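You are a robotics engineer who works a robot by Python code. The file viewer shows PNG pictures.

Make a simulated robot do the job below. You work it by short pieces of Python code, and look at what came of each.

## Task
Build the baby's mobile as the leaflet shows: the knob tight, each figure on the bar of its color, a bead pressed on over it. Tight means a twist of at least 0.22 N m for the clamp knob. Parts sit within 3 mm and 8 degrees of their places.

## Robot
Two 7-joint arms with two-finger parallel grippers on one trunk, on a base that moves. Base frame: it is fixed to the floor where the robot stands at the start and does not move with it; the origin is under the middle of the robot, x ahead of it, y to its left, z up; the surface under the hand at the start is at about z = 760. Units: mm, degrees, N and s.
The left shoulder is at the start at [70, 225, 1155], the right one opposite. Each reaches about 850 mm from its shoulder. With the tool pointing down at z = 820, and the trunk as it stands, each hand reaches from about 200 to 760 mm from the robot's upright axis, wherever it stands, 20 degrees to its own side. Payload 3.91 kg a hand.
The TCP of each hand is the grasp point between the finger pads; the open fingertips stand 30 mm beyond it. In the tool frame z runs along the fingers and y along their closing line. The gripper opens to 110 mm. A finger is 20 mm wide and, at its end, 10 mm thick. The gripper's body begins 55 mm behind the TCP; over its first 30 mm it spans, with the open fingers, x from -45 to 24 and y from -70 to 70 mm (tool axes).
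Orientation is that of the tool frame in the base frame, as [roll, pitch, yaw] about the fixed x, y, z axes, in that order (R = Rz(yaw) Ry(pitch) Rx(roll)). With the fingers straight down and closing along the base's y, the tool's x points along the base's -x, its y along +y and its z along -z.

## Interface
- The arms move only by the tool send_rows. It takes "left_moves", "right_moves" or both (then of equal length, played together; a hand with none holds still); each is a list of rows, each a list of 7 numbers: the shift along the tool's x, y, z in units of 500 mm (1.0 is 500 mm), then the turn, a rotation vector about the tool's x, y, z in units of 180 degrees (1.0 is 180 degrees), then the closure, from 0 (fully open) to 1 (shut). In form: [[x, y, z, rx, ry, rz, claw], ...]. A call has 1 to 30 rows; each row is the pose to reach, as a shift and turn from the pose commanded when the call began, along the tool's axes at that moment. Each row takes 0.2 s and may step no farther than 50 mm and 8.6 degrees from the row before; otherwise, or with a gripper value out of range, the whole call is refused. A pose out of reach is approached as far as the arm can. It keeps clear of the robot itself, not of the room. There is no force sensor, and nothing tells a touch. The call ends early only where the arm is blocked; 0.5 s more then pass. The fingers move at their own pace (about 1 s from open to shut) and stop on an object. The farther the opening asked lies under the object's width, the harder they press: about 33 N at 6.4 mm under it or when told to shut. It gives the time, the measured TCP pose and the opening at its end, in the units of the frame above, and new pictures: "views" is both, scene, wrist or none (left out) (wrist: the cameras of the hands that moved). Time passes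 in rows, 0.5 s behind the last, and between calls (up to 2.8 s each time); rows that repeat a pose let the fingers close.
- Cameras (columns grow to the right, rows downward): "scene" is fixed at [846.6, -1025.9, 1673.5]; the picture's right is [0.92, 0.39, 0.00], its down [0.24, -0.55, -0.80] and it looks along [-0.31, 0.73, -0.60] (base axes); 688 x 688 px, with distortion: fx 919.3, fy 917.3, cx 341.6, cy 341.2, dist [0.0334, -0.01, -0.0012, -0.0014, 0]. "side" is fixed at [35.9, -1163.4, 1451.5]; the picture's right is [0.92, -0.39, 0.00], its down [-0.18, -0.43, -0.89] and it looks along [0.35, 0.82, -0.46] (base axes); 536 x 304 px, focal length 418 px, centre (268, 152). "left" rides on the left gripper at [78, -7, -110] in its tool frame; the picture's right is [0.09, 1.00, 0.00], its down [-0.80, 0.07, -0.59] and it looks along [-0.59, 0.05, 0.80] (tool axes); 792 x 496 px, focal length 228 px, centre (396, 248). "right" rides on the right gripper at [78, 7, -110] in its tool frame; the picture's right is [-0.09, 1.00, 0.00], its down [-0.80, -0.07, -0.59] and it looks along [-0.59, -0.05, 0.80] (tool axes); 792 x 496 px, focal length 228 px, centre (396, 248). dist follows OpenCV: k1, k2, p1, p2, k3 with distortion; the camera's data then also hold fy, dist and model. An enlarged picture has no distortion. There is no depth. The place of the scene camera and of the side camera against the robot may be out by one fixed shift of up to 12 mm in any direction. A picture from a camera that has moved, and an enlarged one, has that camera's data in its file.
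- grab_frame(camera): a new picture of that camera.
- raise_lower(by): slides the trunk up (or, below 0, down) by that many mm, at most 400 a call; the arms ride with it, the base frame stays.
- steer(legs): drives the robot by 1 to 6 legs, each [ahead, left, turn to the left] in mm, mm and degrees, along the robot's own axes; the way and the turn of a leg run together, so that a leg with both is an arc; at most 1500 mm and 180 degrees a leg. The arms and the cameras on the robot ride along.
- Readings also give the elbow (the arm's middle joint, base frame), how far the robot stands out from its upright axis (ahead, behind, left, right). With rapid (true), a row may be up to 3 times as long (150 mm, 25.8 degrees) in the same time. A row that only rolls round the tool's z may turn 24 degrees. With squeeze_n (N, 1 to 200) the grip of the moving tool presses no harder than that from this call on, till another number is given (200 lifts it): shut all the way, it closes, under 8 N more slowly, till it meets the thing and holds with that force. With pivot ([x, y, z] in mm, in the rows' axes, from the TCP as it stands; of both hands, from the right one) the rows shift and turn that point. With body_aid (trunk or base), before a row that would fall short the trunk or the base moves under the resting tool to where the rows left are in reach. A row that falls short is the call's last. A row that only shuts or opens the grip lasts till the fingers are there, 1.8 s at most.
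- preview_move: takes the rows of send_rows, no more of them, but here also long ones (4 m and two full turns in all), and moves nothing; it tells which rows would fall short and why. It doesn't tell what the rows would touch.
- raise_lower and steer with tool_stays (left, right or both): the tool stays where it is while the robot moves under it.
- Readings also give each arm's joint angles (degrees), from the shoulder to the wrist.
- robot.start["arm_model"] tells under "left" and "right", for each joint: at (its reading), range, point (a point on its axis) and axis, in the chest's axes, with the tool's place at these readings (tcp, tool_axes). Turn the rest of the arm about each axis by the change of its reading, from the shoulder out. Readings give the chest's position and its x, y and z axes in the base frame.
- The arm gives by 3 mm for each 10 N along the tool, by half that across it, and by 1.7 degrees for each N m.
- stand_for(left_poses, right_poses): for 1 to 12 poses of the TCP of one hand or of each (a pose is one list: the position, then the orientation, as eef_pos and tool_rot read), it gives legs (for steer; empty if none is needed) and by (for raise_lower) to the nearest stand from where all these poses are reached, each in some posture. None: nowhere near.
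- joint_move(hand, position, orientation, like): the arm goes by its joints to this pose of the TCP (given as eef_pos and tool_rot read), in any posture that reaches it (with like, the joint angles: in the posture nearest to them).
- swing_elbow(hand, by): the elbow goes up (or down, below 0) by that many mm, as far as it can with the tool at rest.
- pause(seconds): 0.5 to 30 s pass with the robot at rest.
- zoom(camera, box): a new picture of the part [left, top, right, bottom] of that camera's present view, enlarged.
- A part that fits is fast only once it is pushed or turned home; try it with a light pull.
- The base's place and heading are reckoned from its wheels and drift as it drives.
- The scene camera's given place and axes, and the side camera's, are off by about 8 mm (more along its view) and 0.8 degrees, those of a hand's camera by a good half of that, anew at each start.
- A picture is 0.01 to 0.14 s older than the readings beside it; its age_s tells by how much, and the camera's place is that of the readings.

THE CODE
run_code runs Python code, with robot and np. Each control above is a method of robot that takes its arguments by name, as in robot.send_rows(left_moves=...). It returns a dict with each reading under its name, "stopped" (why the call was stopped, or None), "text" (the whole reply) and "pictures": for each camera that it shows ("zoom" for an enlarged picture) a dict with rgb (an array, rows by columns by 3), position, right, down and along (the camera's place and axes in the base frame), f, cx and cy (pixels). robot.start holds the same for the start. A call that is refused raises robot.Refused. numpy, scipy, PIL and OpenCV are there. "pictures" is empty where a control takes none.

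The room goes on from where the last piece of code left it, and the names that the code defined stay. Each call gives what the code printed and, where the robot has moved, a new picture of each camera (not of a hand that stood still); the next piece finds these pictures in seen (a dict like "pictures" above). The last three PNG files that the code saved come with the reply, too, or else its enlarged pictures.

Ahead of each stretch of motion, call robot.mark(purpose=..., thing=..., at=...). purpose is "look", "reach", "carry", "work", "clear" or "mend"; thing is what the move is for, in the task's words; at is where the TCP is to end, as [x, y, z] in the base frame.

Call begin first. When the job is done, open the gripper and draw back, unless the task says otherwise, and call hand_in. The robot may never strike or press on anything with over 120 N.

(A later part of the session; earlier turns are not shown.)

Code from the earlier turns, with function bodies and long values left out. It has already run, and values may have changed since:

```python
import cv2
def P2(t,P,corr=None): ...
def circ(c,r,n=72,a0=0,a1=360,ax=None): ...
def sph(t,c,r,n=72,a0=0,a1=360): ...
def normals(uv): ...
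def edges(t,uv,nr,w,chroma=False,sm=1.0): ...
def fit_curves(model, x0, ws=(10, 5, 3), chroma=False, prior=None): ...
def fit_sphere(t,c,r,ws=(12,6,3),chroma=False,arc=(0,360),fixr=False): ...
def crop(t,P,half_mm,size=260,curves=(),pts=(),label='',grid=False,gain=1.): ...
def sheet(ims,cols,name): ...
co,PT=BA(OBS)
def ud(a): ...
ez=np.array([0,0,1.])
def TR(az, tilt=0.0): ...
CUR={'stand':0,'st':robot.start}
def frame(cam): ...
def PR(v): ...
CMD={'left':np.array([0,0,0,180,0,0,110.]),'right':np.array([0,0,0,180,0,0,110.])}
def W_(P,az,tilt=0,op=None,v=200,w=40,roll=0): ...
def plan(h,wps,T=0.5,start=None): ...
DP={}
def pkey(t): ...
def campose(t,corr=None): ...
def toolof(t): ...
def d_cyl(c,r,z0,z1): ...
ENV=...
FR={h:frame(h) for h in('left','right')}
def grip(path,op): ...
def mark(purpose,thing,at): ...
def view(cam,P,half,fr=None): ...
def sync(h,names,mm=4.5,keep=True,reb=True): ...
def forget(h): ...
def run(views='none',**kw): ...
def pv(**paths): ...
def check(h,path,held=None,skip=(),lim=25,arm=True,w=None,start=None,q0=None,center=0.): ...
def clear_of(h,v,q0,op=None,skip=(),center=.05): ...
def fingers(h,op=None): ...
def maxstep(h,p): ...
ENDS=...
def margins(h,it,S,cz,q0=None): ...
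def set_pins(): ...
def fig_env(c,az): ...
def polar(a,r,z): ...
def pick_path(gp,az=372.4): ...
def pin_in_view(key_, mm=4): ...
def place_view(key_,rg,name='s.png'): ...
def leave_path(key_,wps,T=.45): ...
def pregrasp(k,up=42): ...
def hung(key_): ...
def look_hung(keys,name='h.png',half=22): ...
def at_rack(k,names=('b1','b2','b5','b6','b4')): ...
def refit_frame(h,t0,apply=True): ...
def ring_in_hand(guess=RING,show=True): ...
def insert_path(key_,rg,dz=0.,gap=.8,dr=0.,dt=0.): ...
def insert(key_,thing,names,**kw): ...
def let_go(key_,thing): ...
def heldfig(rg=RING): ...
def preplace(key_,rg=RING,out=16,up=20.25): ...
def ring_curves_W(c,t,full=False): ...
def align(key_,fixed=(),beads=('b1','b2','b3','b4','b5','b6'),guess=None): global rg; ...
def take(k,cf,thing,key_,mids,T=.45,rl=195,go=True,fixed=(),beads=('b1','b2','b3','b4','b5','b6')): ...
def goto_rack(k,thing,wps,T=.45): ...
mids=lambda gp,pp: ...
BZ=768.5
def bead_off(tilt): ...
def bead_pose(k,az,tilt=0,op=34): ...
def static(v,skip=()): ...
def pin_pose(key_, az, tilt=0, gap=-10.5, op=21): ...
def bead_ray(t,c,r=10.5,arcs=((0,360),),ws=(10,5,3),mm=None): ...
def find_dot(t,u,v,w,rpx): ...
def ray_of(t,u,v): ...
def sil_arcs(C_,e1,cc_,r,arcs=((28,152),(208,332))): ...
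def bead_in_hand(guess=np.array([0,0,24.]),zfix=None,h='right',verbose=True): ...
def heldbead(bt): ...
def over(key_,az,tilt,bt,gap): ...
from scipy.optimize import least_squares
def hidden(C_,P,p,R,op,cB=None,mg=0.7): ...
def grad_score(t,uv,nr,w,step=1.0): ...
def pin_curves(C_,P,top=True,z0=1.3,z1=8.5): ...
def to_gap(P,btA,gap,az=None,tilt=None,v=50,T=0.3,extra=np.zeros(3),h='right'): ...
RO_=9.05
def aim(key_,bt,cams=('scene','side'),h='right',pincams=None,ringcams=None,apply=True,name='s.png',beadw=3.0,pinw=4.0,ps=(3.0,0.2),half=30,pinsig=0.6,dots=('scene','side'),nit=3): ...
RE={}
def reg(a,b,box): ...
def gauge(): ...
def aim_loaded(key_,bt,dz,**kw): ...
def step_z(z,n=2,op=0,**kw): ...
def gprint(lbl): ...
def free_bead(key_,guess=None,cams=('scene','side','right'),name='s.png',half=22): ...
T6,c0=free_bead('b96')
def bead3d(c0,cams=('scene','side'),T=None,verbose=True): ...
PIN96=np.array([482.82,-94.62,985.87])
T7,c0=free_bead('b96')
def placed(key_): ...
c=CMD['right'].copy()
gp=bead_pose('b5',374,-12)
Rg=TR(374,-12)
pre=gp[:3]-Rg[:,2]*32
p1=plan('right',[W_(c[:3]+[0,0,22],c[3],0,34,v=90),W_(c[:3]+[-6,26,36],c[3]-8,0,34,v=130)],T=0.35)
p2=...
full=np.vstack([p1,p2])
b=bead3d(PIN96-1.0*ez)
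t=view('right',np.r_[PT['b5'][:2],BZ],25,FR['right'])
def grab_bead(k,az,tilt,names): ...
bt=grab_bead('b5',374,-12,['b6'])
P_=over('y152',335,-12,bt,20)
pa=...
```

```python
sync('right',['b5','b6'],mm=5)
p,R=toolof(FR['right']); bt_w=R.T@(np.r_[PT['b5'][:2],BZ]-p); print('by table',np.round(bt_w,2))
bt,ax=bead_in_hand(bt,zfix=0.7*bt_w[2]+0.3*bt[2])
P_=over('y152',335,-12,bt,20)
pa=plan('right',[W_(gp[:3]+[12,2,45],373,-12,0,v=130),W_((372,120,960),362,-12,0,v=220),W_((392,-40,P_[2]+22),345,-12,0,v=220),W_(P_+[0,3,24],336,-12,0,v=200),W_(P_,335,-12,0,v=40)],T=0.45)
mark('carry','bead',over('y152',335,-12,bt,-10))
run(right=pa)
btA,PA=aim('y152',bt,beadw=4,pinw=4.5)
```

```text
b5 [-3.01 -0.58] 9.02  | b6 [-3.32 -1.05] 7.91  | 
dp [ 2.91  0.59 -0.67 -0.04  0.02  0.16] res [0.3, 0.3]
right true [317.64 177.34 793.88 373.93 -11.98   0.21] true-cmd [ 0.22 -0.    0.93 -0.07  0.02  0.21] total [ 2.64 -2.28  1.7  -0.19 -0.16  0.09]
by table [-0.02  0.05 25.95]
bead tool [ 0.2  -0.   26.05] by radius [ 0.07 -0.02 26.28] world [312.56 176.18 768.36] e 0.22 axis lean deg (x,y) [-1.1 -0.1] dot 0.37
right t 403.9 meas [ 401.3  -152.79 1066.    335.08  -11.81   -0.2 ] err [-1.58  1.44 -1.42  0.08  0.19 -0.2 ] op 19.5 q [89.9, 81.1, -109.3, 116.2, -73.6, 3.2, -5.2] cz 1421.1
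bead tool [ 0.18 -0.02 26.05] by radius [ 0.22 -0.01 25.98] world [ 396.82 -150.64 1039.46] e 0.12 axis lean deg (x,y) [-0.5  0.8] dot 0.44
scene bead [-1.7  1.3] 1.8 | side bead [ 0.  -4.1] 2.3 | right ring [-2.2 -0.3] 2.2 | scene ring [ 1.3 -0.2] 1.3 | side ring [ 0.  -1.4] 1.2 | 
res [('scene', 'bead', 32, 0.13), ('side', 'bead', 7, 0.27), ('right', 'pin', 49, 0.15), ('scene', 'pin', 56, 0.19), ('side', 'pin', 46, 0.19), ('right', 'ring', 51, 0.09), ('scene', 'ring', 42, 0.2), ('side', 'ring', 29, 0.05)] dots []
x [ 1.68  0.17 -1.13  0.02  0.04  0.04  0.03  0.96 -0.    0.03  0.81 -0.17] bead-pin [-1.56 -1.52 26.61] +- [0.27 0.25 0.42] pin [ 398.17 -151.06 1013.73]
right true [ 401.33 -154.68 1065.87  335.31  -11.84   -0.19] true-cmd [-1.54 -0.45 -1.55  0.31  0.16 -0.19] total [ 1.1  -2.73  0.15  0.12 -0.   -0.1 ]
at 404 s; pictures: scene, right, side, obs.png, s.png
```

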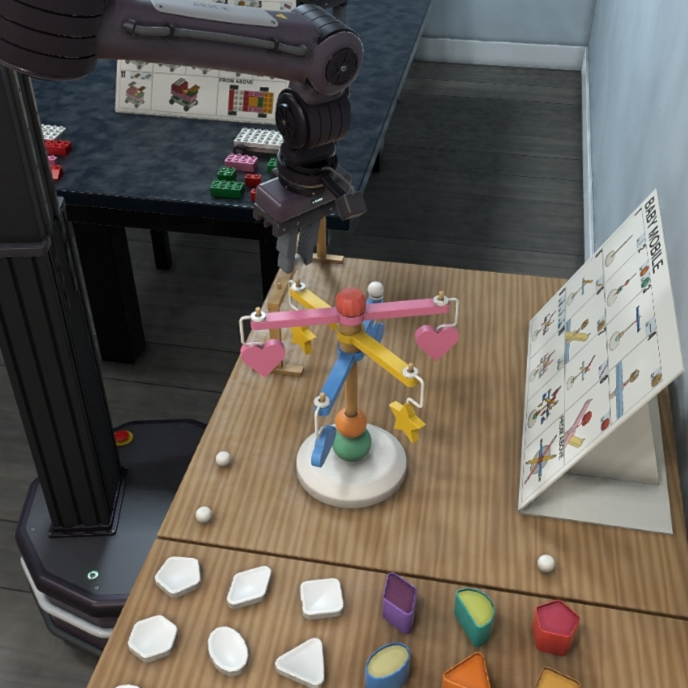

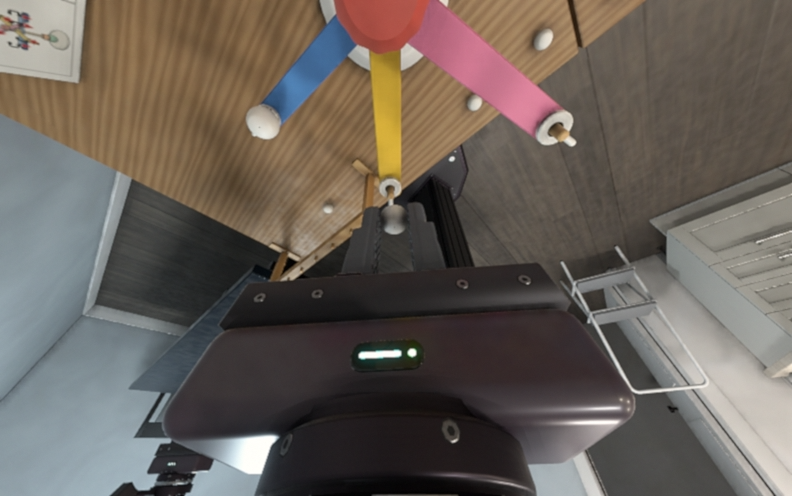

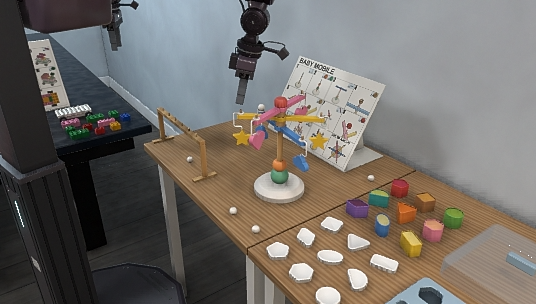

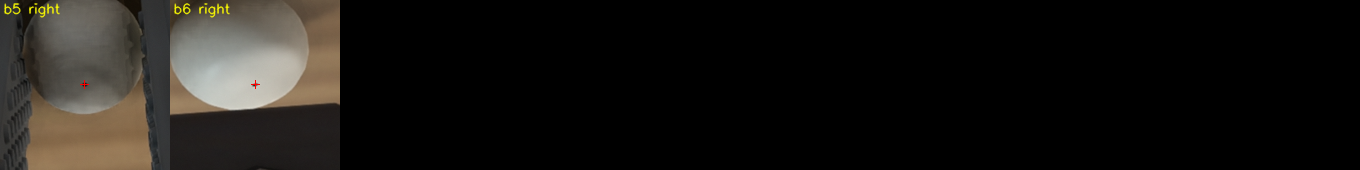

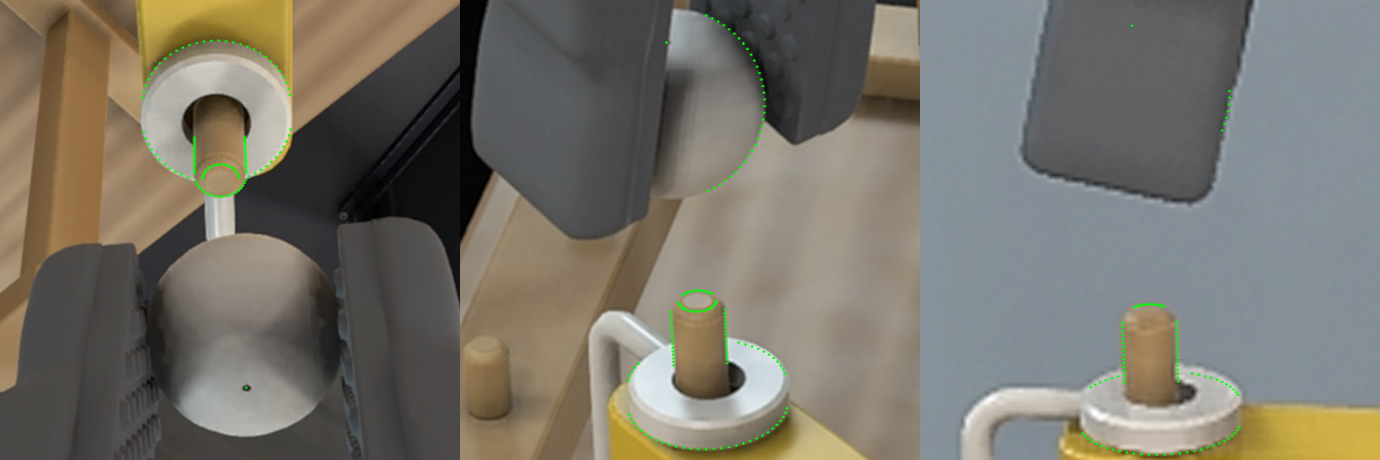

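```python
btA,PA=aim('y152',btA,cams=('scene',),pincams=('right','scene','side'),ringcams=('right','scene','side'),beadw=1.5,pinw=1.5)
RE['y152']=aim.ring; PT['y152']=PA.copy()
def onto(P,btA,gap=-0.5,h='right',tilt=None):
    c=CMD[h]; az=c[3]; tilt=c[4] if tilt is None else tilt
    f=lambda g: P+np.array([0,0,g+8.0])-TR(az,tilt)@btA
    g0=(c[:3]+PR(c)@btA-P)[2]-8
    return plan(h,[W_(f((g0+gap)/2),az,tilt,0,v=45),W_(f(gap),az,tilt,0,v=30)],T=0.25)
pa=onto(PA,btA,0.0,tilt=-12); print(len(pa))
run(right=pa)
btA,PA=aim('y152',btA,cams=('scene',),pincams=('scene','side'),ringcams=('right','scene','side'),beadw=2.5,pinw=2.5,pinsig=0.3)
```

```text
bead tool [ 0.18 -0.02 26.05] by radius [ 0.22 -0.01 25.98] world [ 396.82 -150.65 1039.46] e 0.13 axis lean deg (x,y) [-0.5  0.8] dot 0.43
scene bead [-0.2  0. ] 1.4 | right ring [-1.3 -0.1] 1.7 | scene ring [ 1.1 -0.4] 1.3 | side ring [ 0.  -1.4] 1.2 | 
res [('scene', 'bead', 32, 0.1), ('right', 'pin', 48, 0.13), ('scene', 'pin', 57, 0.21), ('side', 'pin', 46, 0.18), ('right', 'ring', 51, 0.11), ('scene', 'ring', 35, 0.07), ('side', 'ring', 29, 0.07)] dots []
x [ 1.88  0.03 -1.55 -0.01  0.02  0.02  0.05  0.82 -0.1   0.04  0.86 -0.2 ] bead-pin [-1.3  -1.7  26.91] +- [0.35 0.3  0.5 ] pin [ 398.2  -151.2  1013.74]
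right true [ 401.57 -154.99 1066.1   335.31  -11.87   -0.16] true-cmd [ 0.23 -0.31  0.23  0.01 -0.03  0.03] total [ 1.34 -3.03  0.38  0.12 -0.03 -0.07]
4
right t 405.3 meas [ 402.9  -149.99 1047.2   335.28  -12.11    0.1 ] err [ 0.01  3.38  0.02 -0.03 -0.11  0.1 ] op 19.5 q [87.5, 79.5, -110.2, 113.9, -70.3, 2.6, -6.2] cz 1421.2
bead tool [ 0.2   0.02 25.96] by radius [ 0.08  0.01 26.17] world [ 397.93 -148.03 1021.62] e 0.15 axis lean deg (x,y) [-0.1  0.6] dot 0.43
scene bead [ 0.2 -0.9] 1.5 | right ring [ 0.5 -0.6] 1.9 | scene ring [ 0.  -0.2] 1.3 | side ring [-1.4  0.5] 1.1 | 
res [('scene', 'bead', 33, 0.11), ('scene', 'pin', 15, 0.19), ('side', 'pin', 17, 0.08), ('right', 'ring', 41, 0.11), ('scene', 'ring', 36, 0.05), ('side', 'ring', 29, 0.08)] dots []
x [ 1.78 -0.4  -1.31 -0.01  0.01  0.01 -0.01  0.03 -0.09 -0.03  0.89 -0.19] bead-pin [-0.03  0.95  8.59] +- [0.33 0.35 0.52] pin [ 398.19 -151.17 1013.72]
right true [ 402.89 -152.42 1047.65  335.3   -12.17    0.09] true-cmd [ 0.    0.96  0.47 -0.01 -0.17  0.09] total [ 1.34 -2.08  0.85  0.11 -0.2   0.02]
at 405 s; pictures: scene, right, side, s.png
```

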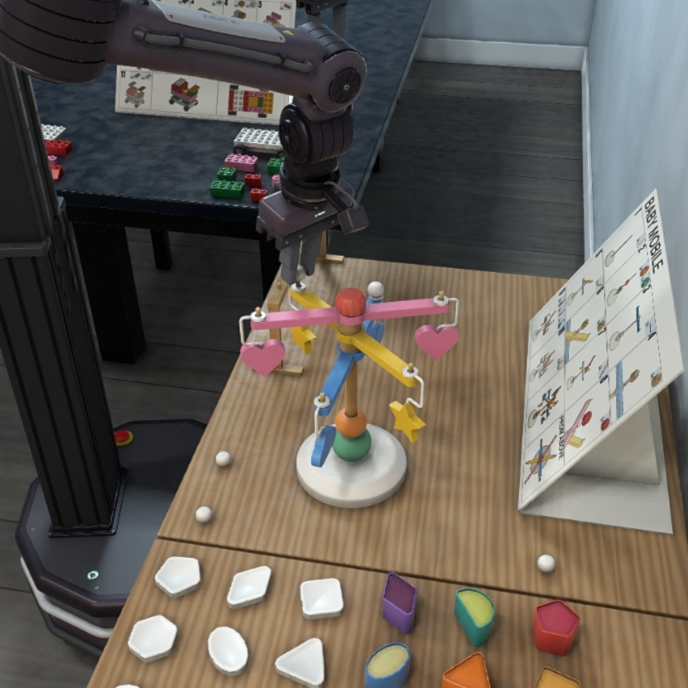

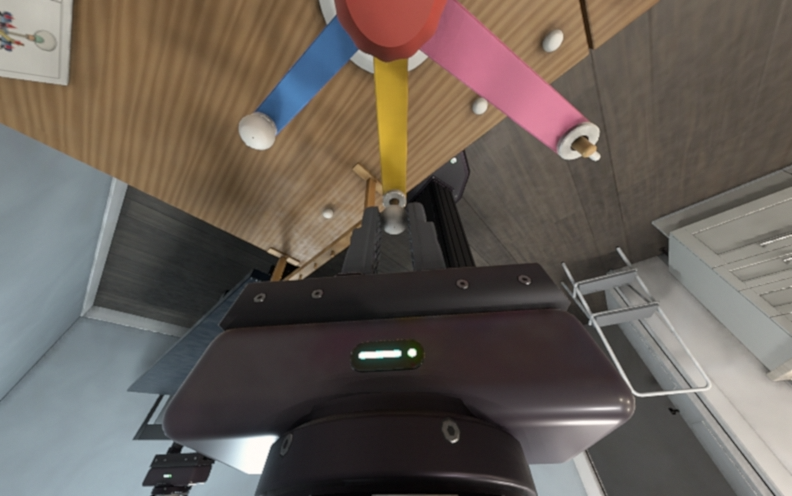

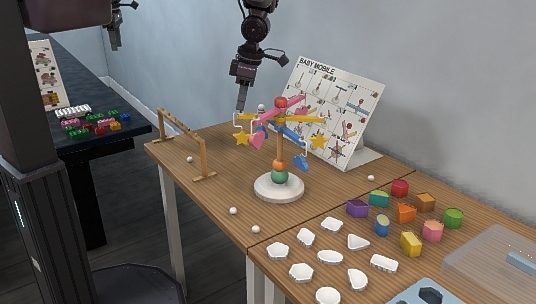

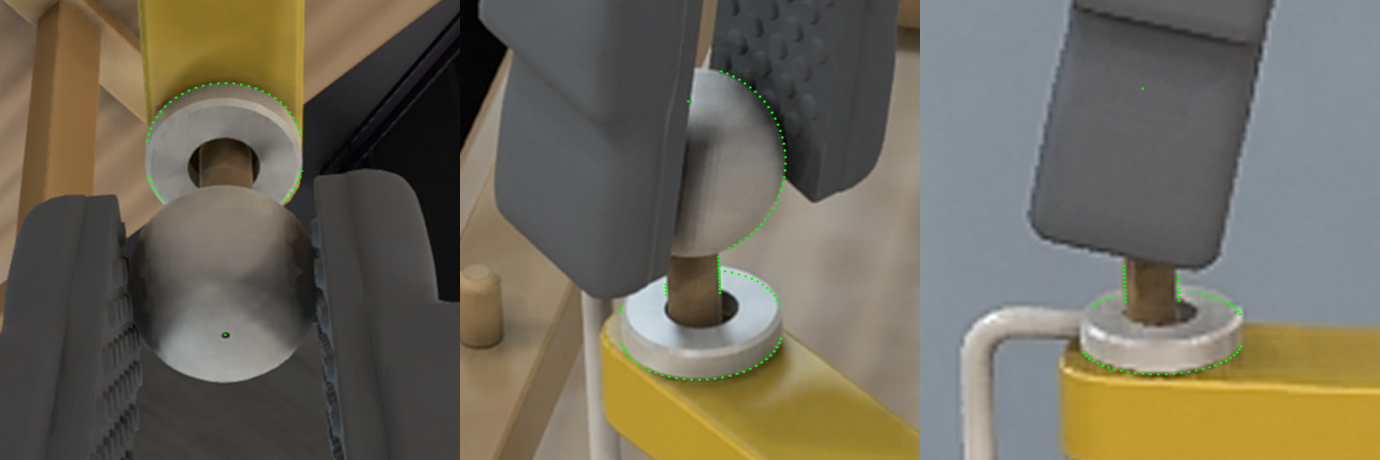

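```python
def seat_pose(P,btA,F,az,tilt):
    R=TR(az,tilt); z=R[:,2]
    Cm=0.3*np.outer(z,z)+0.15*(np.eye(3)-np.outer(z,z))
    return P+np.array([0,0,-1.7-0.07*F])-R@btA-Cm@ez*F
def press(key_,P,btA,tilt,F=21,h='right'):
    c=CMD[h]; az=c[3]
    s0=seat_pose(P,btA,0,az,tilt); s1=seat_pose(P,btA,F,az,tilt)
    a=s0.copy(); a[2]=c[2]-2.0
    pa=plan(h,[W_(a,az,tilt,0,v=15),W_(s0,az,tilt,0,v=30),W_(s1,az,tilt,0,v=25)],T=0.2)
    mark('work','bead',s0); print(len(pa),'rows')
    run(right=pa)
    ims=[crop(view(cam,P-6*ez,30,None if cam!=h else frame(h)),P-6*ez,22,size=440,gain=1.25) for cam in ('scene','side')]
    FR[h]=frame(h); bead_in_hand(btA,zfix=btA[2]); ims.append(bead_in_hand.im)
    sheet(ims,3,'press.png')
press('y152',PA,btA,-12)
```

```text
5 rows
right t 406.5 meas [ 403.   -150.09 1034.7   335.08  -11.81   -0.  ] err [ 0.71  2.94  4.95 -0.22  0.19 -0.  ] op 19.7 q [85.6, 78.4, -110.8, 112.5, -68.1, 1.5, -6.8] cz 1420.9
bead tool [-0.12 -0.03 25.88] by radius [ 0.06 -0.01 25.56] world [ 396.83 -148.03 1009.68] e 0.11 axis lean deg (x,y) [-1.3  1.3] dot 0.41
Traceback (most recent call last):
  File "code217", line 16, in <module>
    press('y152',PA,btA,-12)
    ~~~~~^^^^^^^^^^^^^^^^^^^
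  File "code217", line 15, in press
    sheet(ims,3,'press.png')
    ~~~~~^^^^^^^^^^^^^^^^^^^
  File "code9", line 72, in sheet
    for i,im in enumerate(ims): out[i//cols*h:(i//cols+1)*h,i%cols*w:(i%cols+1)*w]=im
                                ~~~^^^^^^^^^^^^^^^^^^^^^^^^^^^^^^^^^^^^^^^^^^^^^^^
ValueError: could not broadcast input array from shape (420,420,3) into shape (440,440,3)
at 407 s; pictures: scene, right, side, 1648_zoom.png, 1649_zoom.png, 1651_zoom.png
```

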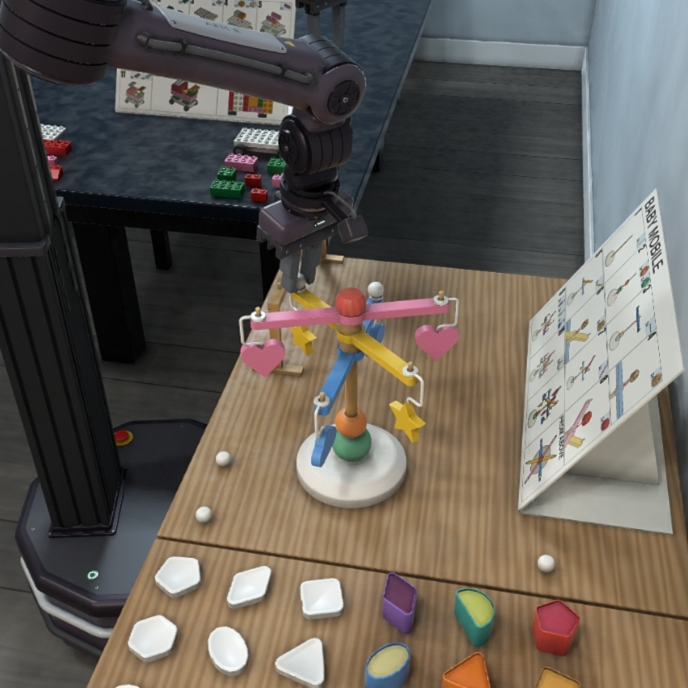

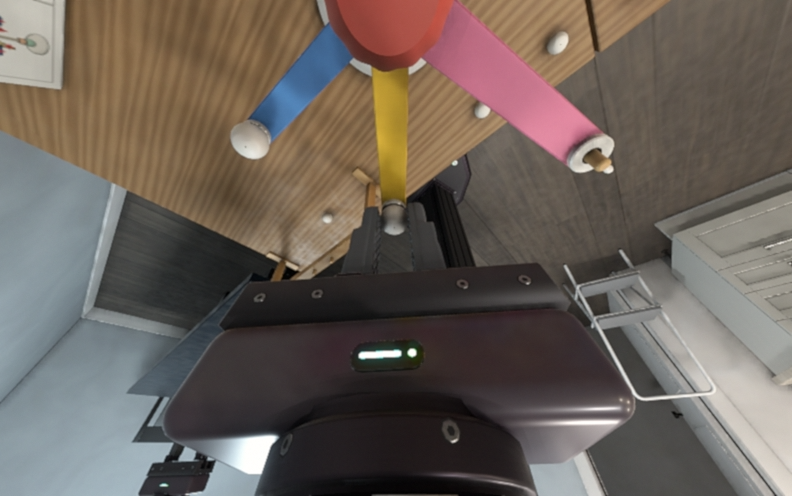

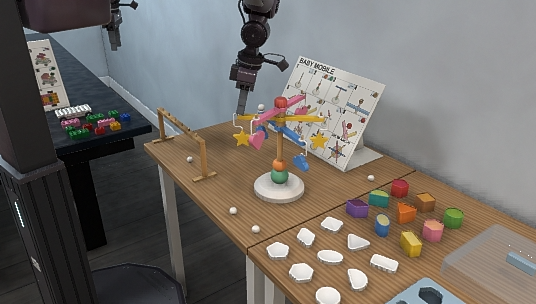

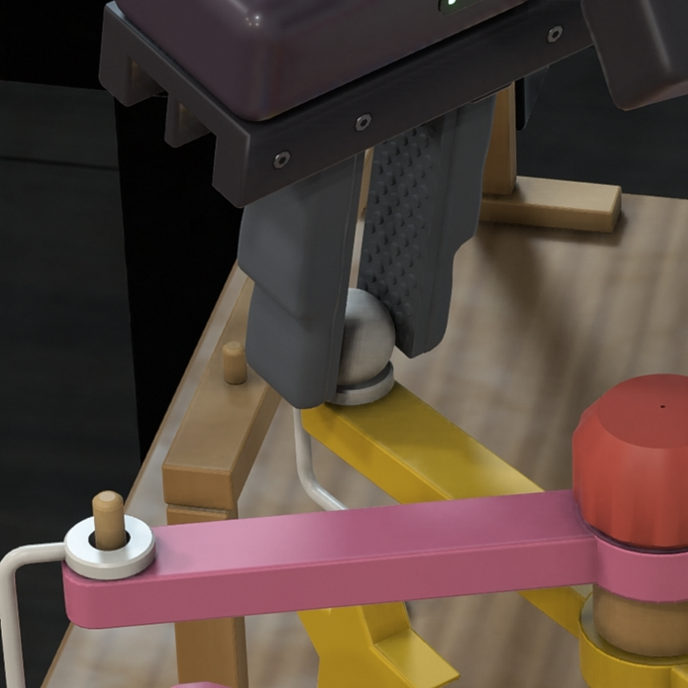

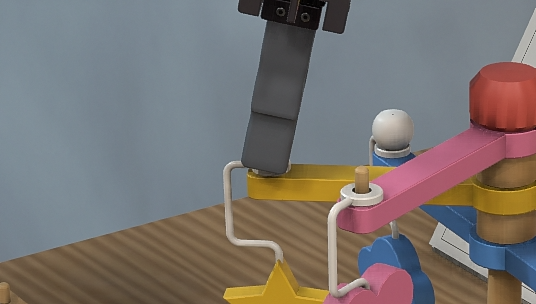

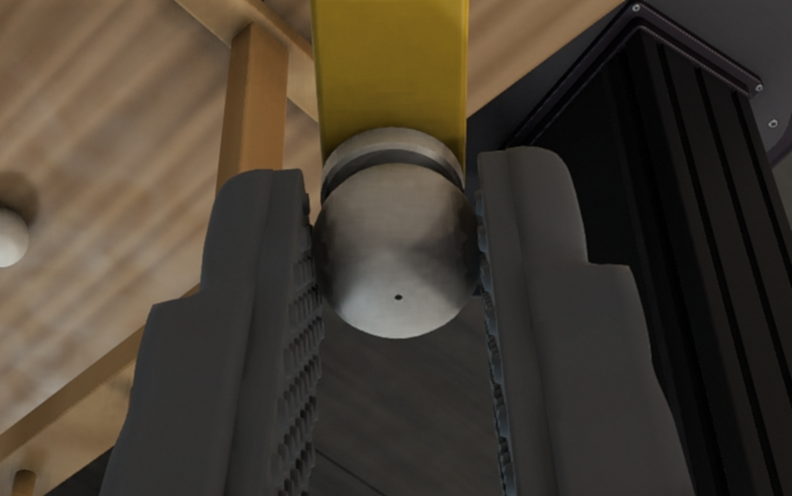

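```python
def press(key_,P,btA,tilt,F=21,h='right'):
    c=CMD[h]; az=c[3]
    s0=seat_pose(P,btA,0,az,tilt); s1=seat_pose(P,btA,F,az,tilt)
    a=s0.copy(); a[2]=c[2]-2.0
    pa=plan(h,[W_(a,az,tilt,0,v=15),W_(s0,az,tilt,0,v=30),W_(s1,az,tilt,0,v=25)],T=0.2)
    mark('work','bead',s0); print(len(pa),'rows')
    run(right=pa)
    ims=[crop(view(cam,P-6*ez,30,None),P-6*ez,22,size=420,gain=1.25) for cam in ('scene','side')]
    FR[h]=frame(h); b2,_=bead_in_hand(btA,zfix=btA[2]); ims.append(bead_in_hand.im)
    sheet(ims,3,'press.png')
def let_bead(key_,P,btA,tilt,away,daz=0,h='right',F=3):
    c=CMD[h]; az=c[3]; R=TR(az,tilt)
    s=seat_pose(P,btA,F,az,tilt)
    e=np.array([np.r_[c[:3]+(s-c[:3])*k,az,tilt,0,0] for k in (0.55,1.0)])
    e=grip(e,28)
    p1=plan(h,[W_(s-R[:,2]*10+ez*12,az,tilt,34,v=80),W_(s-R[:,2]*10+ez*26+np.array(away,float),az+daz,tilt,34,v=120)],T=0.3,start=e[-1])
    placed(key_)
    mark('clear','bead',p1[-1][:3]); run(right=np.vstack([e,p1]))
    return seat_check(key_,P)
def seat_check(key_,P):
    b=bead3d(P-1.2*ez); ims=list(bead3d.ims)
    # ring's lower edge as the height reference
    out=[]
    for cam in ('scene','side'):
        t=view(cam,P-8*ez,30,None); C_=campose(t)[0]; d=P-C_; a=np.degrees(np.arctan2(d[1],d[0]))
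        e0=np.r_[RE.get(key_,np.zeros(2)),0]
        x,e,_=fit_curves(lambda x:[(t,circ(P-13.55*ez+e0+x[0]*ez+x[1]*ud(a+90),RO_-0.08,40,a+105,a+255))],np.zeros(2),ws=(6,4,3),chroma=True)
        out.append(np.round(x,2))
    print(key_,'bead - pin',np.round(b-P,2),'ring dz,dlat (scene, side)',out)
    sheet(ims,2,'seat.png'); return b
b=let_bead('y152',PA,btA,-12,(-4,14,0))
seat_check('b96',PIN96); b=seat_check('y152',PT['y152'])
```

```text
right t 408.7 meas [ 400.3  -136.79 1071.8   335.28  -11.91    0.1 ] err [-0.37  3.34 -0.27 -0.02  0.09  0.1 ] op 34.3 q [88.9, 79.2, -106.8, 116.8, -74.3, 3.6, -2.5] cz 1419.9
bead [ 398.23 -150.5  1012.  ] dots ['scene', 'side']
y152 bead - pin [ 0.04  0.68 -1.72] ring dz,dlat (scene, side) [array([-0.29, -0.53]), array([-0.16,  0.03])]
bead [483.41 -94.57 984.52] dots ['scene', 'side']
b96 bead - pin [ 0.59  0.05 -1.35] ring dz,dlat (scene, side) [array([ 0.13, -0.68]), array([ 0.19, -0.16])]
bead [ 398.23 -150.5  1012.  ] dots ['scene', 'side']
y152 bead - pin [ 0.03  0.71 -1.74] ring dz,dlat (scene, side) [array([-0.3 , -0.53]), array([-0.18,  0.05])]
at 409 s; pictures: scene, right, side, seat.png
```

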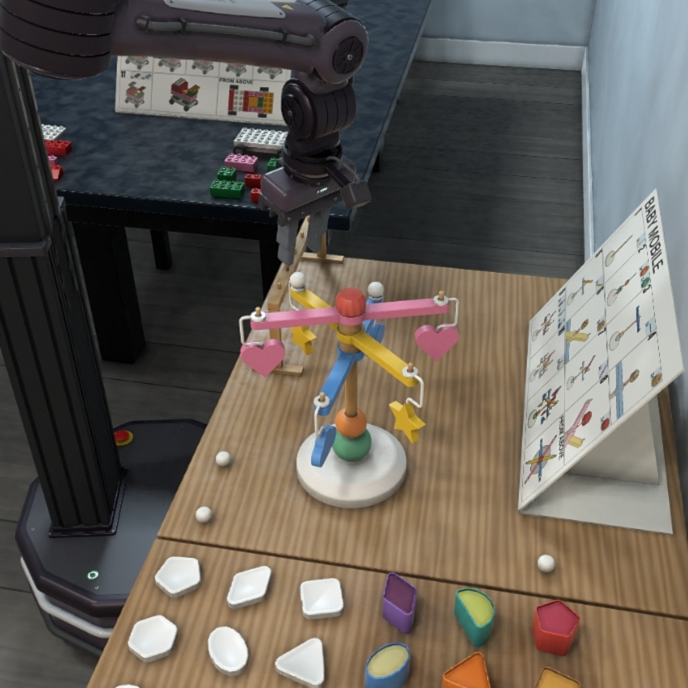

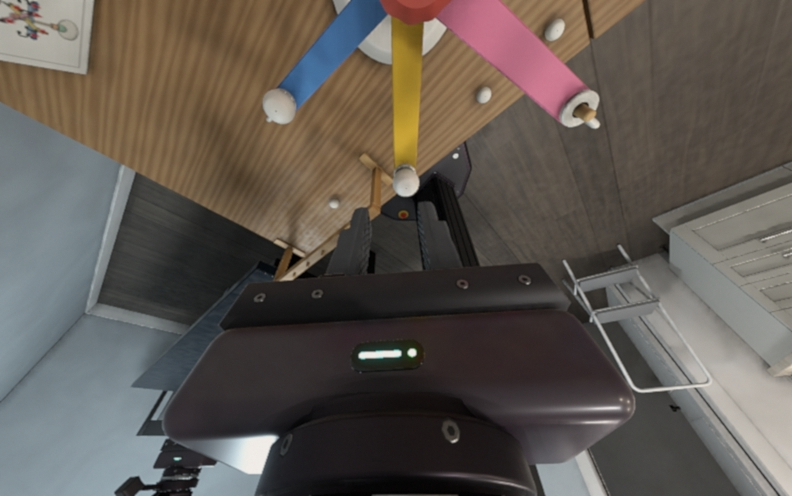

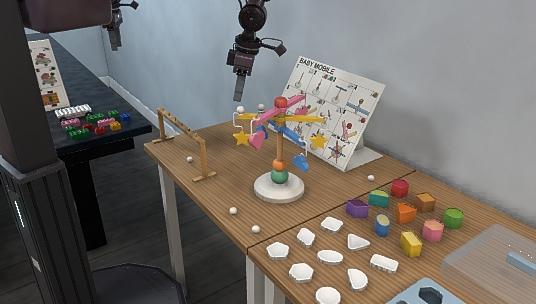

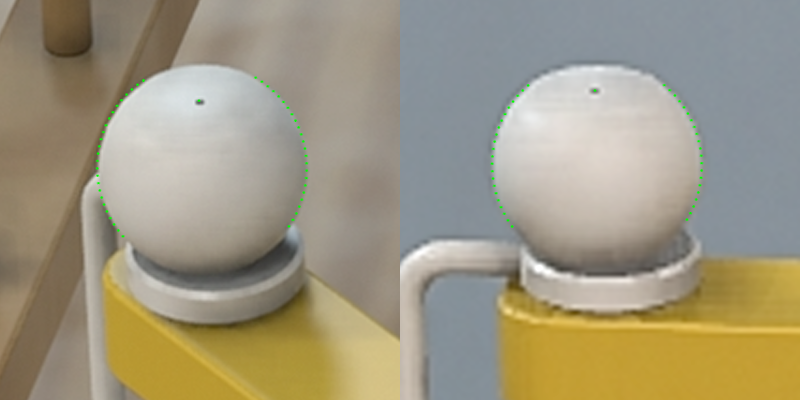

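```python
def rel_fit(T,P,key_,hp=None,lbl='',e0=None):
    cams=list(T); h='right'
    p,R,op=hp if hp is not None else (CMD[h][:3],PR(CMD[h]),CUR['st'][h+'_opening'])
    e0=RE.get(key_,np.zeros(2)) if e0 is None else e0
    b0=P-1.3*ez; r0=P-10.5*ez+np.r_[e0,0]
    CC={c:campose(T[c])[0] for c in cams}; mm={c:np.linalg.norm(b0-CC[c])/T[c]['f'] for c in cams}
    n=len(cams); x=np.zeros(6+2*n)
    def geo(c,x):
        b=b0+x[:3]; r=r0+x[3:6]; C_=CC[c]; d=r-C_; a=np.degrees(np.arctan2(d[1],d[0]))
        return dict(bead=sil_arcs(C_,np.cross(b-C_,ez),b,10.45,arcs=((0,358),))[0],low=circ(r-3.05*ez,RO_-0.08,50,a+95,a+265),far=circ(r-0.45*ez,RO_-0.08,50,a-85,a+85),dot=(b+8*ez)[None])
    def pr(c,Q,x): i=cams.index(c); return P2(T[c],Q)+x[6+2*i:8+2*i]/mm[c]
    def vis(c,kind,Q,x):
        b=b0+x[:3]; m=~hidden(CC[c],Q,p,R,op,b if kind in('low','far') else None,mg=0.9)
        if kind=='bead':
            dz=Q[:,2]-b[2]; m&=(dz<7.4)&(dz>(-4.5 if c!=h else -7))
        if kind in('low','far'):
            U=Q[:,:2]-r0[:2]; U/=np.linalg.norm(U,axis=1)[:,None]; m&=U@ud(ENDS[key_][0])[:2]<0.93
        return m
    for w in ('c',1.2,0.8,0.6,0.5):
        data=[]
        for c in cams:
            G=geo(c,x)
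            if w=='c':
                uv=pr(c,G['bead'],x); m=vis(c,'bead',G['bead'],x)
                sh,q=grad_score(T[c],uv[m],normals(uv)[m],int((3.5 if c==h else 1.5)/mm[c])); i=cams.index(c); x[6+2*i:8+2*i]=sh*mm[c]; continue
            for kind in ('bead','low','far'):
                Q=G[kind]; m=vis(c,kind,Q,x)
                if m.sum()<5: continue
                uv=pr(c,Q,x); nr=normals(uv); e,g=edges(T[c],uv,nr,max(3,int(w/mm[c])),True)
                data.append((c,kind,e,nr,m*np.clip(g/np.median(g[m]),0,1)))
            if vis(c,'dot',G['dot'],x)[0]:
                u,v=pr(c,G['dot'],x)[0]; u1,v1,sc=find_dot(T[c],u,v,1.5/mm[c],max(0.45/mm[c],1.2))
                if sc>0.05: data.append((c,'dot',np.array([u1,v1]),None,None))
        if w=='c': continue
        SG={'scene':0.1,'side':0.17,h:0.08}
        def f(x):
            r=[]; GG={c:geo(c,x) for c in cams}
            for c,kind,e,nr,g in data:
                uv=pr(c,GG[c][kind],x)
                if kind=='dot': r.append((uv[0]-e)*mm[c]/SG[c]/1.2); continue
                z=((uv-e)*nr).sum(1)*mm[c]; z=np.sign(z)*0.25*np.sqrt(np.log1p((z/0.25)**2))
                r.append(z*g/SG[c]*np.sqrt(3/max((g>0).sum(),12)))
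            return np.concatenate(r+[x[:6]/2]+[x[6+2*i:8+2*i]/(4 if c==h else 0.3) for i,c in enumerate(cams)])
        s=least_squares(f,x); x=s.x
    cov=np.linalg.inv(s.jac.T@s.jac); A=np.c_[np.eye(3),-np.eye(3),np.zeros((3,2*n))]
    rel=b0+x[:3]-r0-x[3:6]
    print(lbl,key_,'bead-ring',np.round(rel,2),'+-',np.round(np.sqrt(np.diag(A@cov@A.T)),2),'bead-pin',np.round(b0+x[:3]-P,2),'cost',round(s.cost,1))
    ims=[]
    for i,c in enumerate(cams):
        im=crop(T[c],P-4*ez,17,size=400,gain=1.25).copy()
        u0=P2(T[c],P-4*ez)[0]; k=200/(17/mm[c])*np.linalg.norm(P-4*ez-CC[c])/np.linalg.norm(b0-CC[c])
        C_,R_=campose(T[c]); k=200/(17*T[c]['f']/((P-4*ez-C_)@R_[:,2])) if False else k
        for cc_,kind,e,nr,g in data:
            if cc_!=c: continue
            pts=e[None] if kind=='dot' else e[g>0.3]
            for q in pts: cv2.circle(im,tuple(int(z) for z in np.rint((q-u0)*k+200)),1,(255,0,0) if kind!='bead' else (0,255,0),-1)
        ims.append(im)
    rel_fit.ims=ims
    return rel
def tiles_now(P,cams=('scene','side','right')):
    h='right'
    if h in cams:
        forget(h); FR[h]=frame(h); k=pkey(FR[h]); DP[k]=np.zeros(6); p,R=toolof(FR[h]); A=[]
        for i in range(3):
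            DP[k]=np.eye(6)[i]; A.append(toolof(FR[h])[0]-p)
        DP[k]=np.r_[np.linalg.solve(np.array(A).T,CMD[h][:3]-p),0,0,0]
    return {c:view(c,P-4*ez,28,FR[h] if c==h else None) for c in cams}
ALL=[]
R96=TR(451.6,0)
for lbl,T,z in (('loose',T6,1012.1),('fast',T7,1005.5)):
    k=pkey(T['right']); DP[k]=np.zeros(6); p,_=toolof(T['right']); A=[]
    for i in range(3):
        DP[k]=np.eye(6)[i]; A.append(toolof(T['right'])[0]-p)
    DP[k]=np.r_[np.linalg.solve(np.array(A).T,np.array([483.4,-95,z])-p),0,0,0]
    rel_fit(T,PIN96,'b96',hp=(np.array([483.4,-95,z]),R96,26.2),lbl=lbl); ALL+=rel_fit.ims
rel_fit(tiles_now(PIN96),PIN96,'b96',lbl='now'); ALL+=rel_fit.ims
rel_fit(tiles_now(PT['y152']),PT['y152'],'y152',lbl='now'); ALL+=rel_fit.ims
sheet(ALL,3,'s.png')
```

```text
loose b96 bead-ring [-0.08  0.02 11.27] +- [0.09 0.1  0.13] bead-pin [-0.65  0.78 -0.54] cost 66.5
fast b96 bead-ring [-0.05 -1.05  9.22] +- [0.09 0.1  0.11] bead-pin [ 0.5  -0.2  -1.05] cost 9.2
now b96 bead-ring [-0.1  -1.13  9.38] +- [0.07 0.12 0.17] bead-pin [ 0.62 -0.09 -1.19] cost 6.1
now y152 bead-ring [-1.08  0.32  9.18] +- [0.09 0.1  0.13] bead-pin [ 0.14  0.43 -1.57] cost 9.1
at 409 s; pictures: s.png
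```

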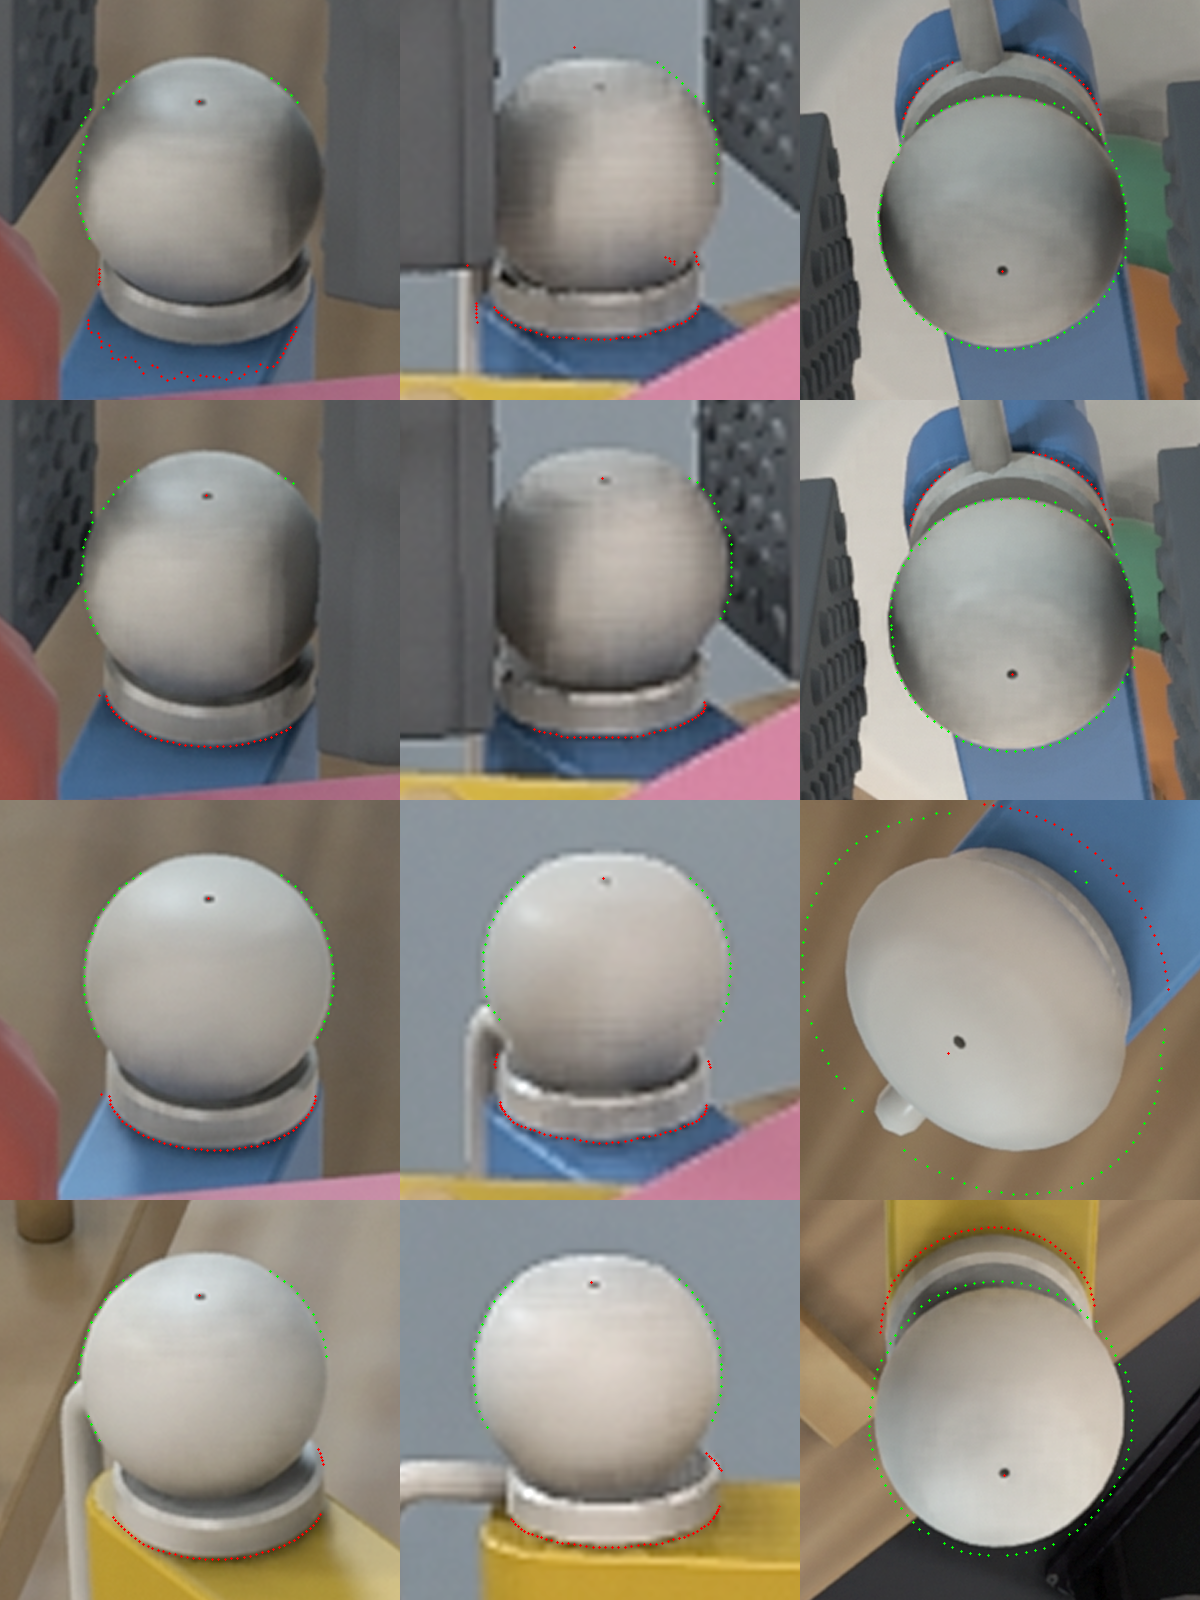

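```python
_gs=grad_score
def rel_fit2(T,P,key_,**kw):
    global grad_score
    def gs(t,uv,nr,w,step=1.0):
        return _gs(t,uv,nr,w,step) if t['cam']=='right' else (np.zeros(2),1)
    grad_score=gs
    try: return rel_fit(T,P,key_,**kw)
    finally: grad_score=_gs
for lbl,T,z,PP in (('loose',T6,1012.1,PIN96+[0,0,-0.2]),('fast',T7,1005.5,PIN96+[0.4,0,0])):
    k=pkey(T['right']); DP[k]=np.zeros(6); p,_=toolof(T['right']); A=[]
    for i in range(3):
        DP[k]=np.eye(6)[i]; A.append(toolof(T['right'])[0]-p)
    DP[k]=np.r_[np.linalg.solve(np.array(A).T,np.array([483.4,-95,z])-p),0,0,0]
    rel_fit2(T,PP,'b96',hp=(np.array([483.4,-95,z]),R96,26.2),lbl=lbl,e0=np.array([0.3,0.9]))
for i in range(2):
    rel_fit2(tiles_now(PIN96),PIN96+[0.5,0,0],'b96',lbl='now',e0=np.array([0.2,0.9]))
    rel_fit2(tiles_now(PT['y152']),PT['y152']+[0,0.4,-0.2],'y152',lbl='now')
```

```text
loose b96 bead-ring [-0.15 -1.27  8.7 ] +- [0.08 0.1  0.1 ] bead-pin [-0.05 -0.13 -1.49] cost 7.4
fast b96 bead-ring [-0.05 -1.04  9.22] +- [0.09 0.1  0.11] bead-pin [ 0.11 -0.17 -1.06] cost 9.0
now b96 bead-ring [-0.1  -1.13  9.39] +- [0.07 0.12 0.17] bead-pin [ 0.13 -0.07 -1.2 ] cost 5.8
now y152 bead-ring [-1.08  0.33  9.18] +- [0.09 0.1  0.14] bead-pin [ 0.14  0.06 -1.38] cost 9.8
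now b96 bead-ring [-0.1  -1.13  9.38] +- [0.07 0.12 0.17] bead-pin [ 0.13 -0.06 -1.21] cost 5.8
now y152 bead-ring [-1.08  0.33  9.18] +- [0.09 0.1  0.14] bead-pin [ 0.13  0.06 -1.38] cost 9.7
at 409 s; pictures: 1688_zoom.png, 1689_zoom.png, 1690_zoom.png
```

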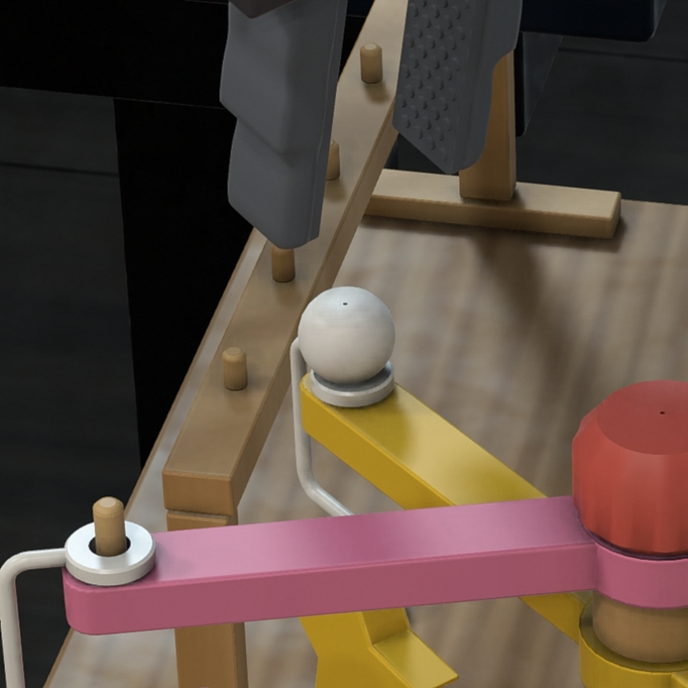

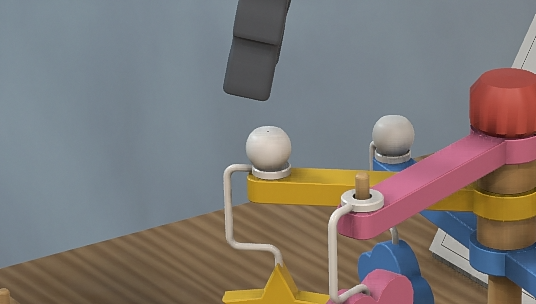

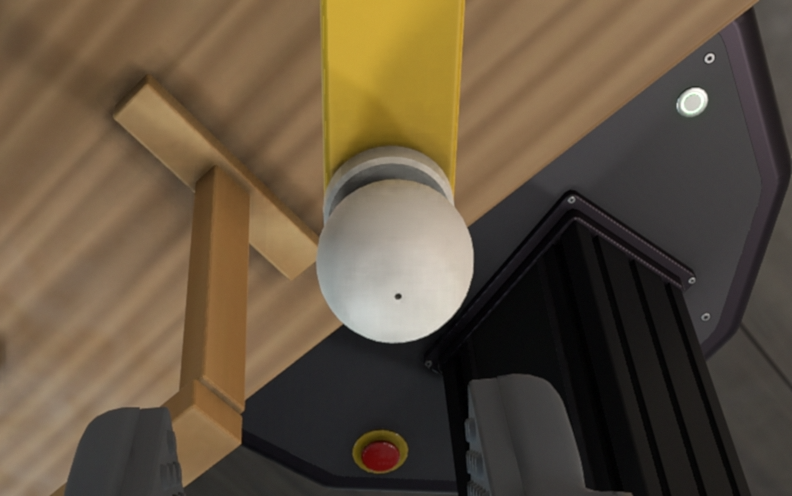

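```python
def bead_tool(tilt):
    a=abs(tilt)
    return np.array([-np.sign(tilt)*np.interp(a,[12,35,45],[0,4.3,5.0]),0,np.interp(a,[0,12,35,45],[23.8,24.6,25.3,25.3])])
def bead_pose(k,az,tilt=0,op=34):
    return np.r_[np.r_[PT[k][:2],BZ]-TR(az,tilt)@bead_tool(tilt),az,tilt,0,op]
for az,tl in ((372,-35),(372,-32),(372,-29),(360,-35),(350,-38),(340,-40)):
    v=bead_pose('b6',az,tl); print(az,tl,static(v,skip=('b6',)), clear_of('right',v,np.array(CUR['st']['right_joint angles']),skip=('b6',))[-1] if False else '')
def mline(path,step=2):
    out=[]
    for v in path[::step]:
        m=margins('right',[(v[:3],PR(v))],(-49,-1.4,26.3),1420)
        out.append(int(np.ravel(m[0])[0]))
    return out
gp=bead_pose('b6',366,-34); Rg=TR(366,-34); pre=gp[:3]-Rg[:,2]*32
p2=plan('right',[W_((396,-40,1060),343,-16,34,v=200),W_((385,66,930),360,-29,34,v=200),W_(gp[:3]-Rg[:,2]*70,366,-34,34,v=170),W_(pre,366,-34,34,v=60)],T=0.45)
print(len(p2),maxstep('right',p2))
check('right',np.vstack([p2,gp]),lim=45)
print(mline(p2))
pv(right=np.vstack([p2,gp]))
```

```text
372 -35 (17, -35, [(16.0, 'body', 'rail')]) 
372 -32 (21, -38, [(12.0, 'body', 'rail')]) 
372 -29 (21, -37, [(7.0, 'body', 'rail')]) 
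360 -35 (24, -29, [(12.0, 'body', 'rail')]) 
350 -38 (27, -23, [(12.0, 'body', 'rail')]) 
340 -40 (31, -16, [(11.0, 'body', 'rail')]) 
15 (np.float64(39.6), np.float64(5.04))
right 16 rows; near: [(('finger', 'table'), (1.3, 16.0)), (('finger', 'b6'), (6.3, 16.0)), (('body', 'rail'), (12.5, 16.0)), (('finger', 'By152'), (16.7, 1.7)), (('finger', 'yel'), (24.1, 1.3)), (('finger', 'Fy152'), (34.5, 1.7)), (('finger', 'rail'), (43.8, 9.7))] ikerr 0.0 q [  54.    4. -124.   38.  -56.   32.  -29.]
[9, 12, 16, 18, 18, 18, 20, 20]
preview 16 rows: every row is in reach
at 409 s; pictures: scene, side
```

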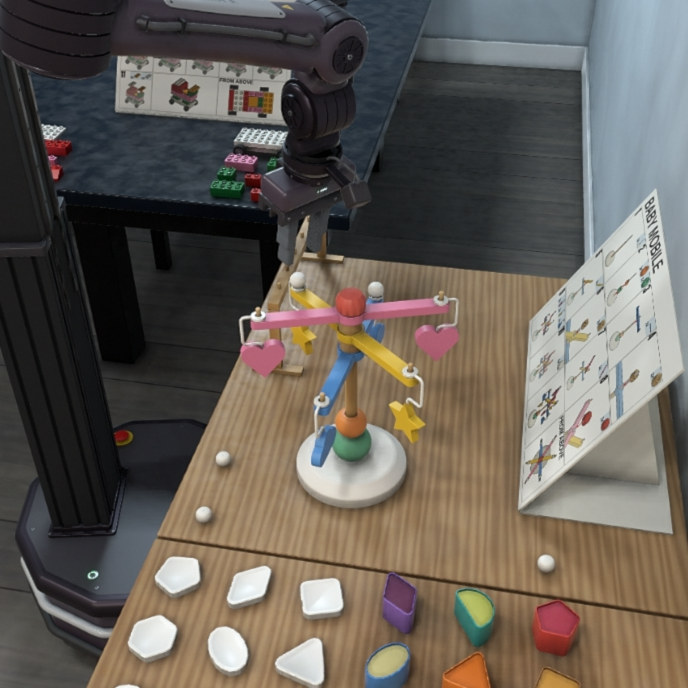

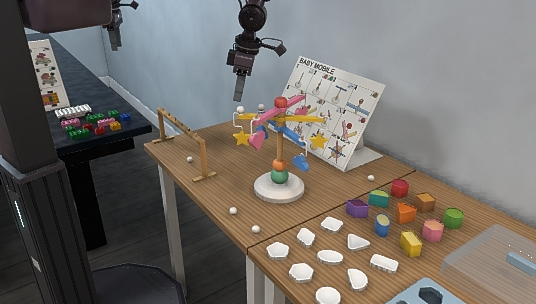

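```python
AZ,TL=371,-35
gp=bead_pose('b6',AZ,TL); Rg=TR(AZ,TL); pre=gp[:3]-Rg[:,2]*30
p2=plan('right',[W_((396,-40,1062),344,-16,34,v=200),W_((388,70,930),364,-30,34,v=200),W_(gp[:3]-Rg[:,2]*66,AZ,TL,34,v=170),W_(pre,AZ,TL,34,v=55)],T=0.45)
check('right',np.vstack([p2,gp]),lim=45)
mark('reach','bead',gp[:3]); run(right=p2)
forget('right')
sync('right',['b6'],mm=6)
c=np.r_[PT['b6'][:2],BZ]
t=view('right',c,25,FR['right']); print(fit_sphere(t,c,10.5))
ims=[crop(t,c,30,size=460,curves=[sph(t,c,10.5)],pts=[PT['b6']],gain=1.4)]
for cam in ('side','scene'):
    t=view(cam,c+[15,0,25],50,None); ims.append(crop(t,c+[15,0,25],50,size=460,curves=[fingers('right')],gain=1.2))
sheet(ims,3,'s.png')
```

```text
right 17 rows; near: [(('finger', 'table'), (1.4, 17.0)), (('finger', 'b6'), (6.3, 17.0)), (('body', 'rail'), (15.6, 16.7)), (('finger', 'By152'), (17.2, 1.7)), (('finger', 'yel'), (24.5, 1.3)), (('finger', 'Fy152'), (35.0, 1.7))] ikerr 0.0 q [  54.   -1. -129.   31.  -58.   37.  -34.]
right t 413.1 meas [318.75  74.25 816.11 370.88 -34.8    0.  ] err [ 0.16  2.72 -0.15 -0.12  0.2   0.  ] op 34.3 q [60.0, 4.1, -127.7, 42.4, -57.9, 35.5, -29.7] cz 1415.9
b6 [-2.62 -0.64] 6.37  | 
dp [ 2.52  0.59  0.1  -0.01  0.03  0.  ] res [0.1]
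right true [319.89  72.06 816.07 370.92 -34.8    0.06] true-cmd [ 1.29  0.53 -0.2  -0.08  0.2   0.06] total [ 2.63 -1.54  0.65  0.04 -0.    0.08]
(array([291.38396659,  66.26510847, 768.5       ]), np.float64(10.39999044843968), 0.18489963437755016)
Traceback (most recent call last):
  File "code222", line 13, in <module>
    t=view(cam,c+[15,0,25],50,None); ims.append(crop(t,c+[15,0,25],50,size=460,curves=[fingers('right')],gain=1.2))
                                                ~~~~^^^^^^^^^^^^^^^^^^^^^^^^^^^^^^^^^^^^^^^^^^^^^^^^^^^^^^^^^^^^^^
  File "code9", line 64, in crop
    for q in tf(P2(t,cv)): cv2.circle(im,(int(q[0]*16),int(q[1]*16)),10,(0,255,0),-1,cv2.LINE_AA,4)
                                          ~~~^^^^^^^^^
TypeError: only length-1 arrays can be converted to Python scalars
at 413 s; pictures: scene, right, side, obs.png
```

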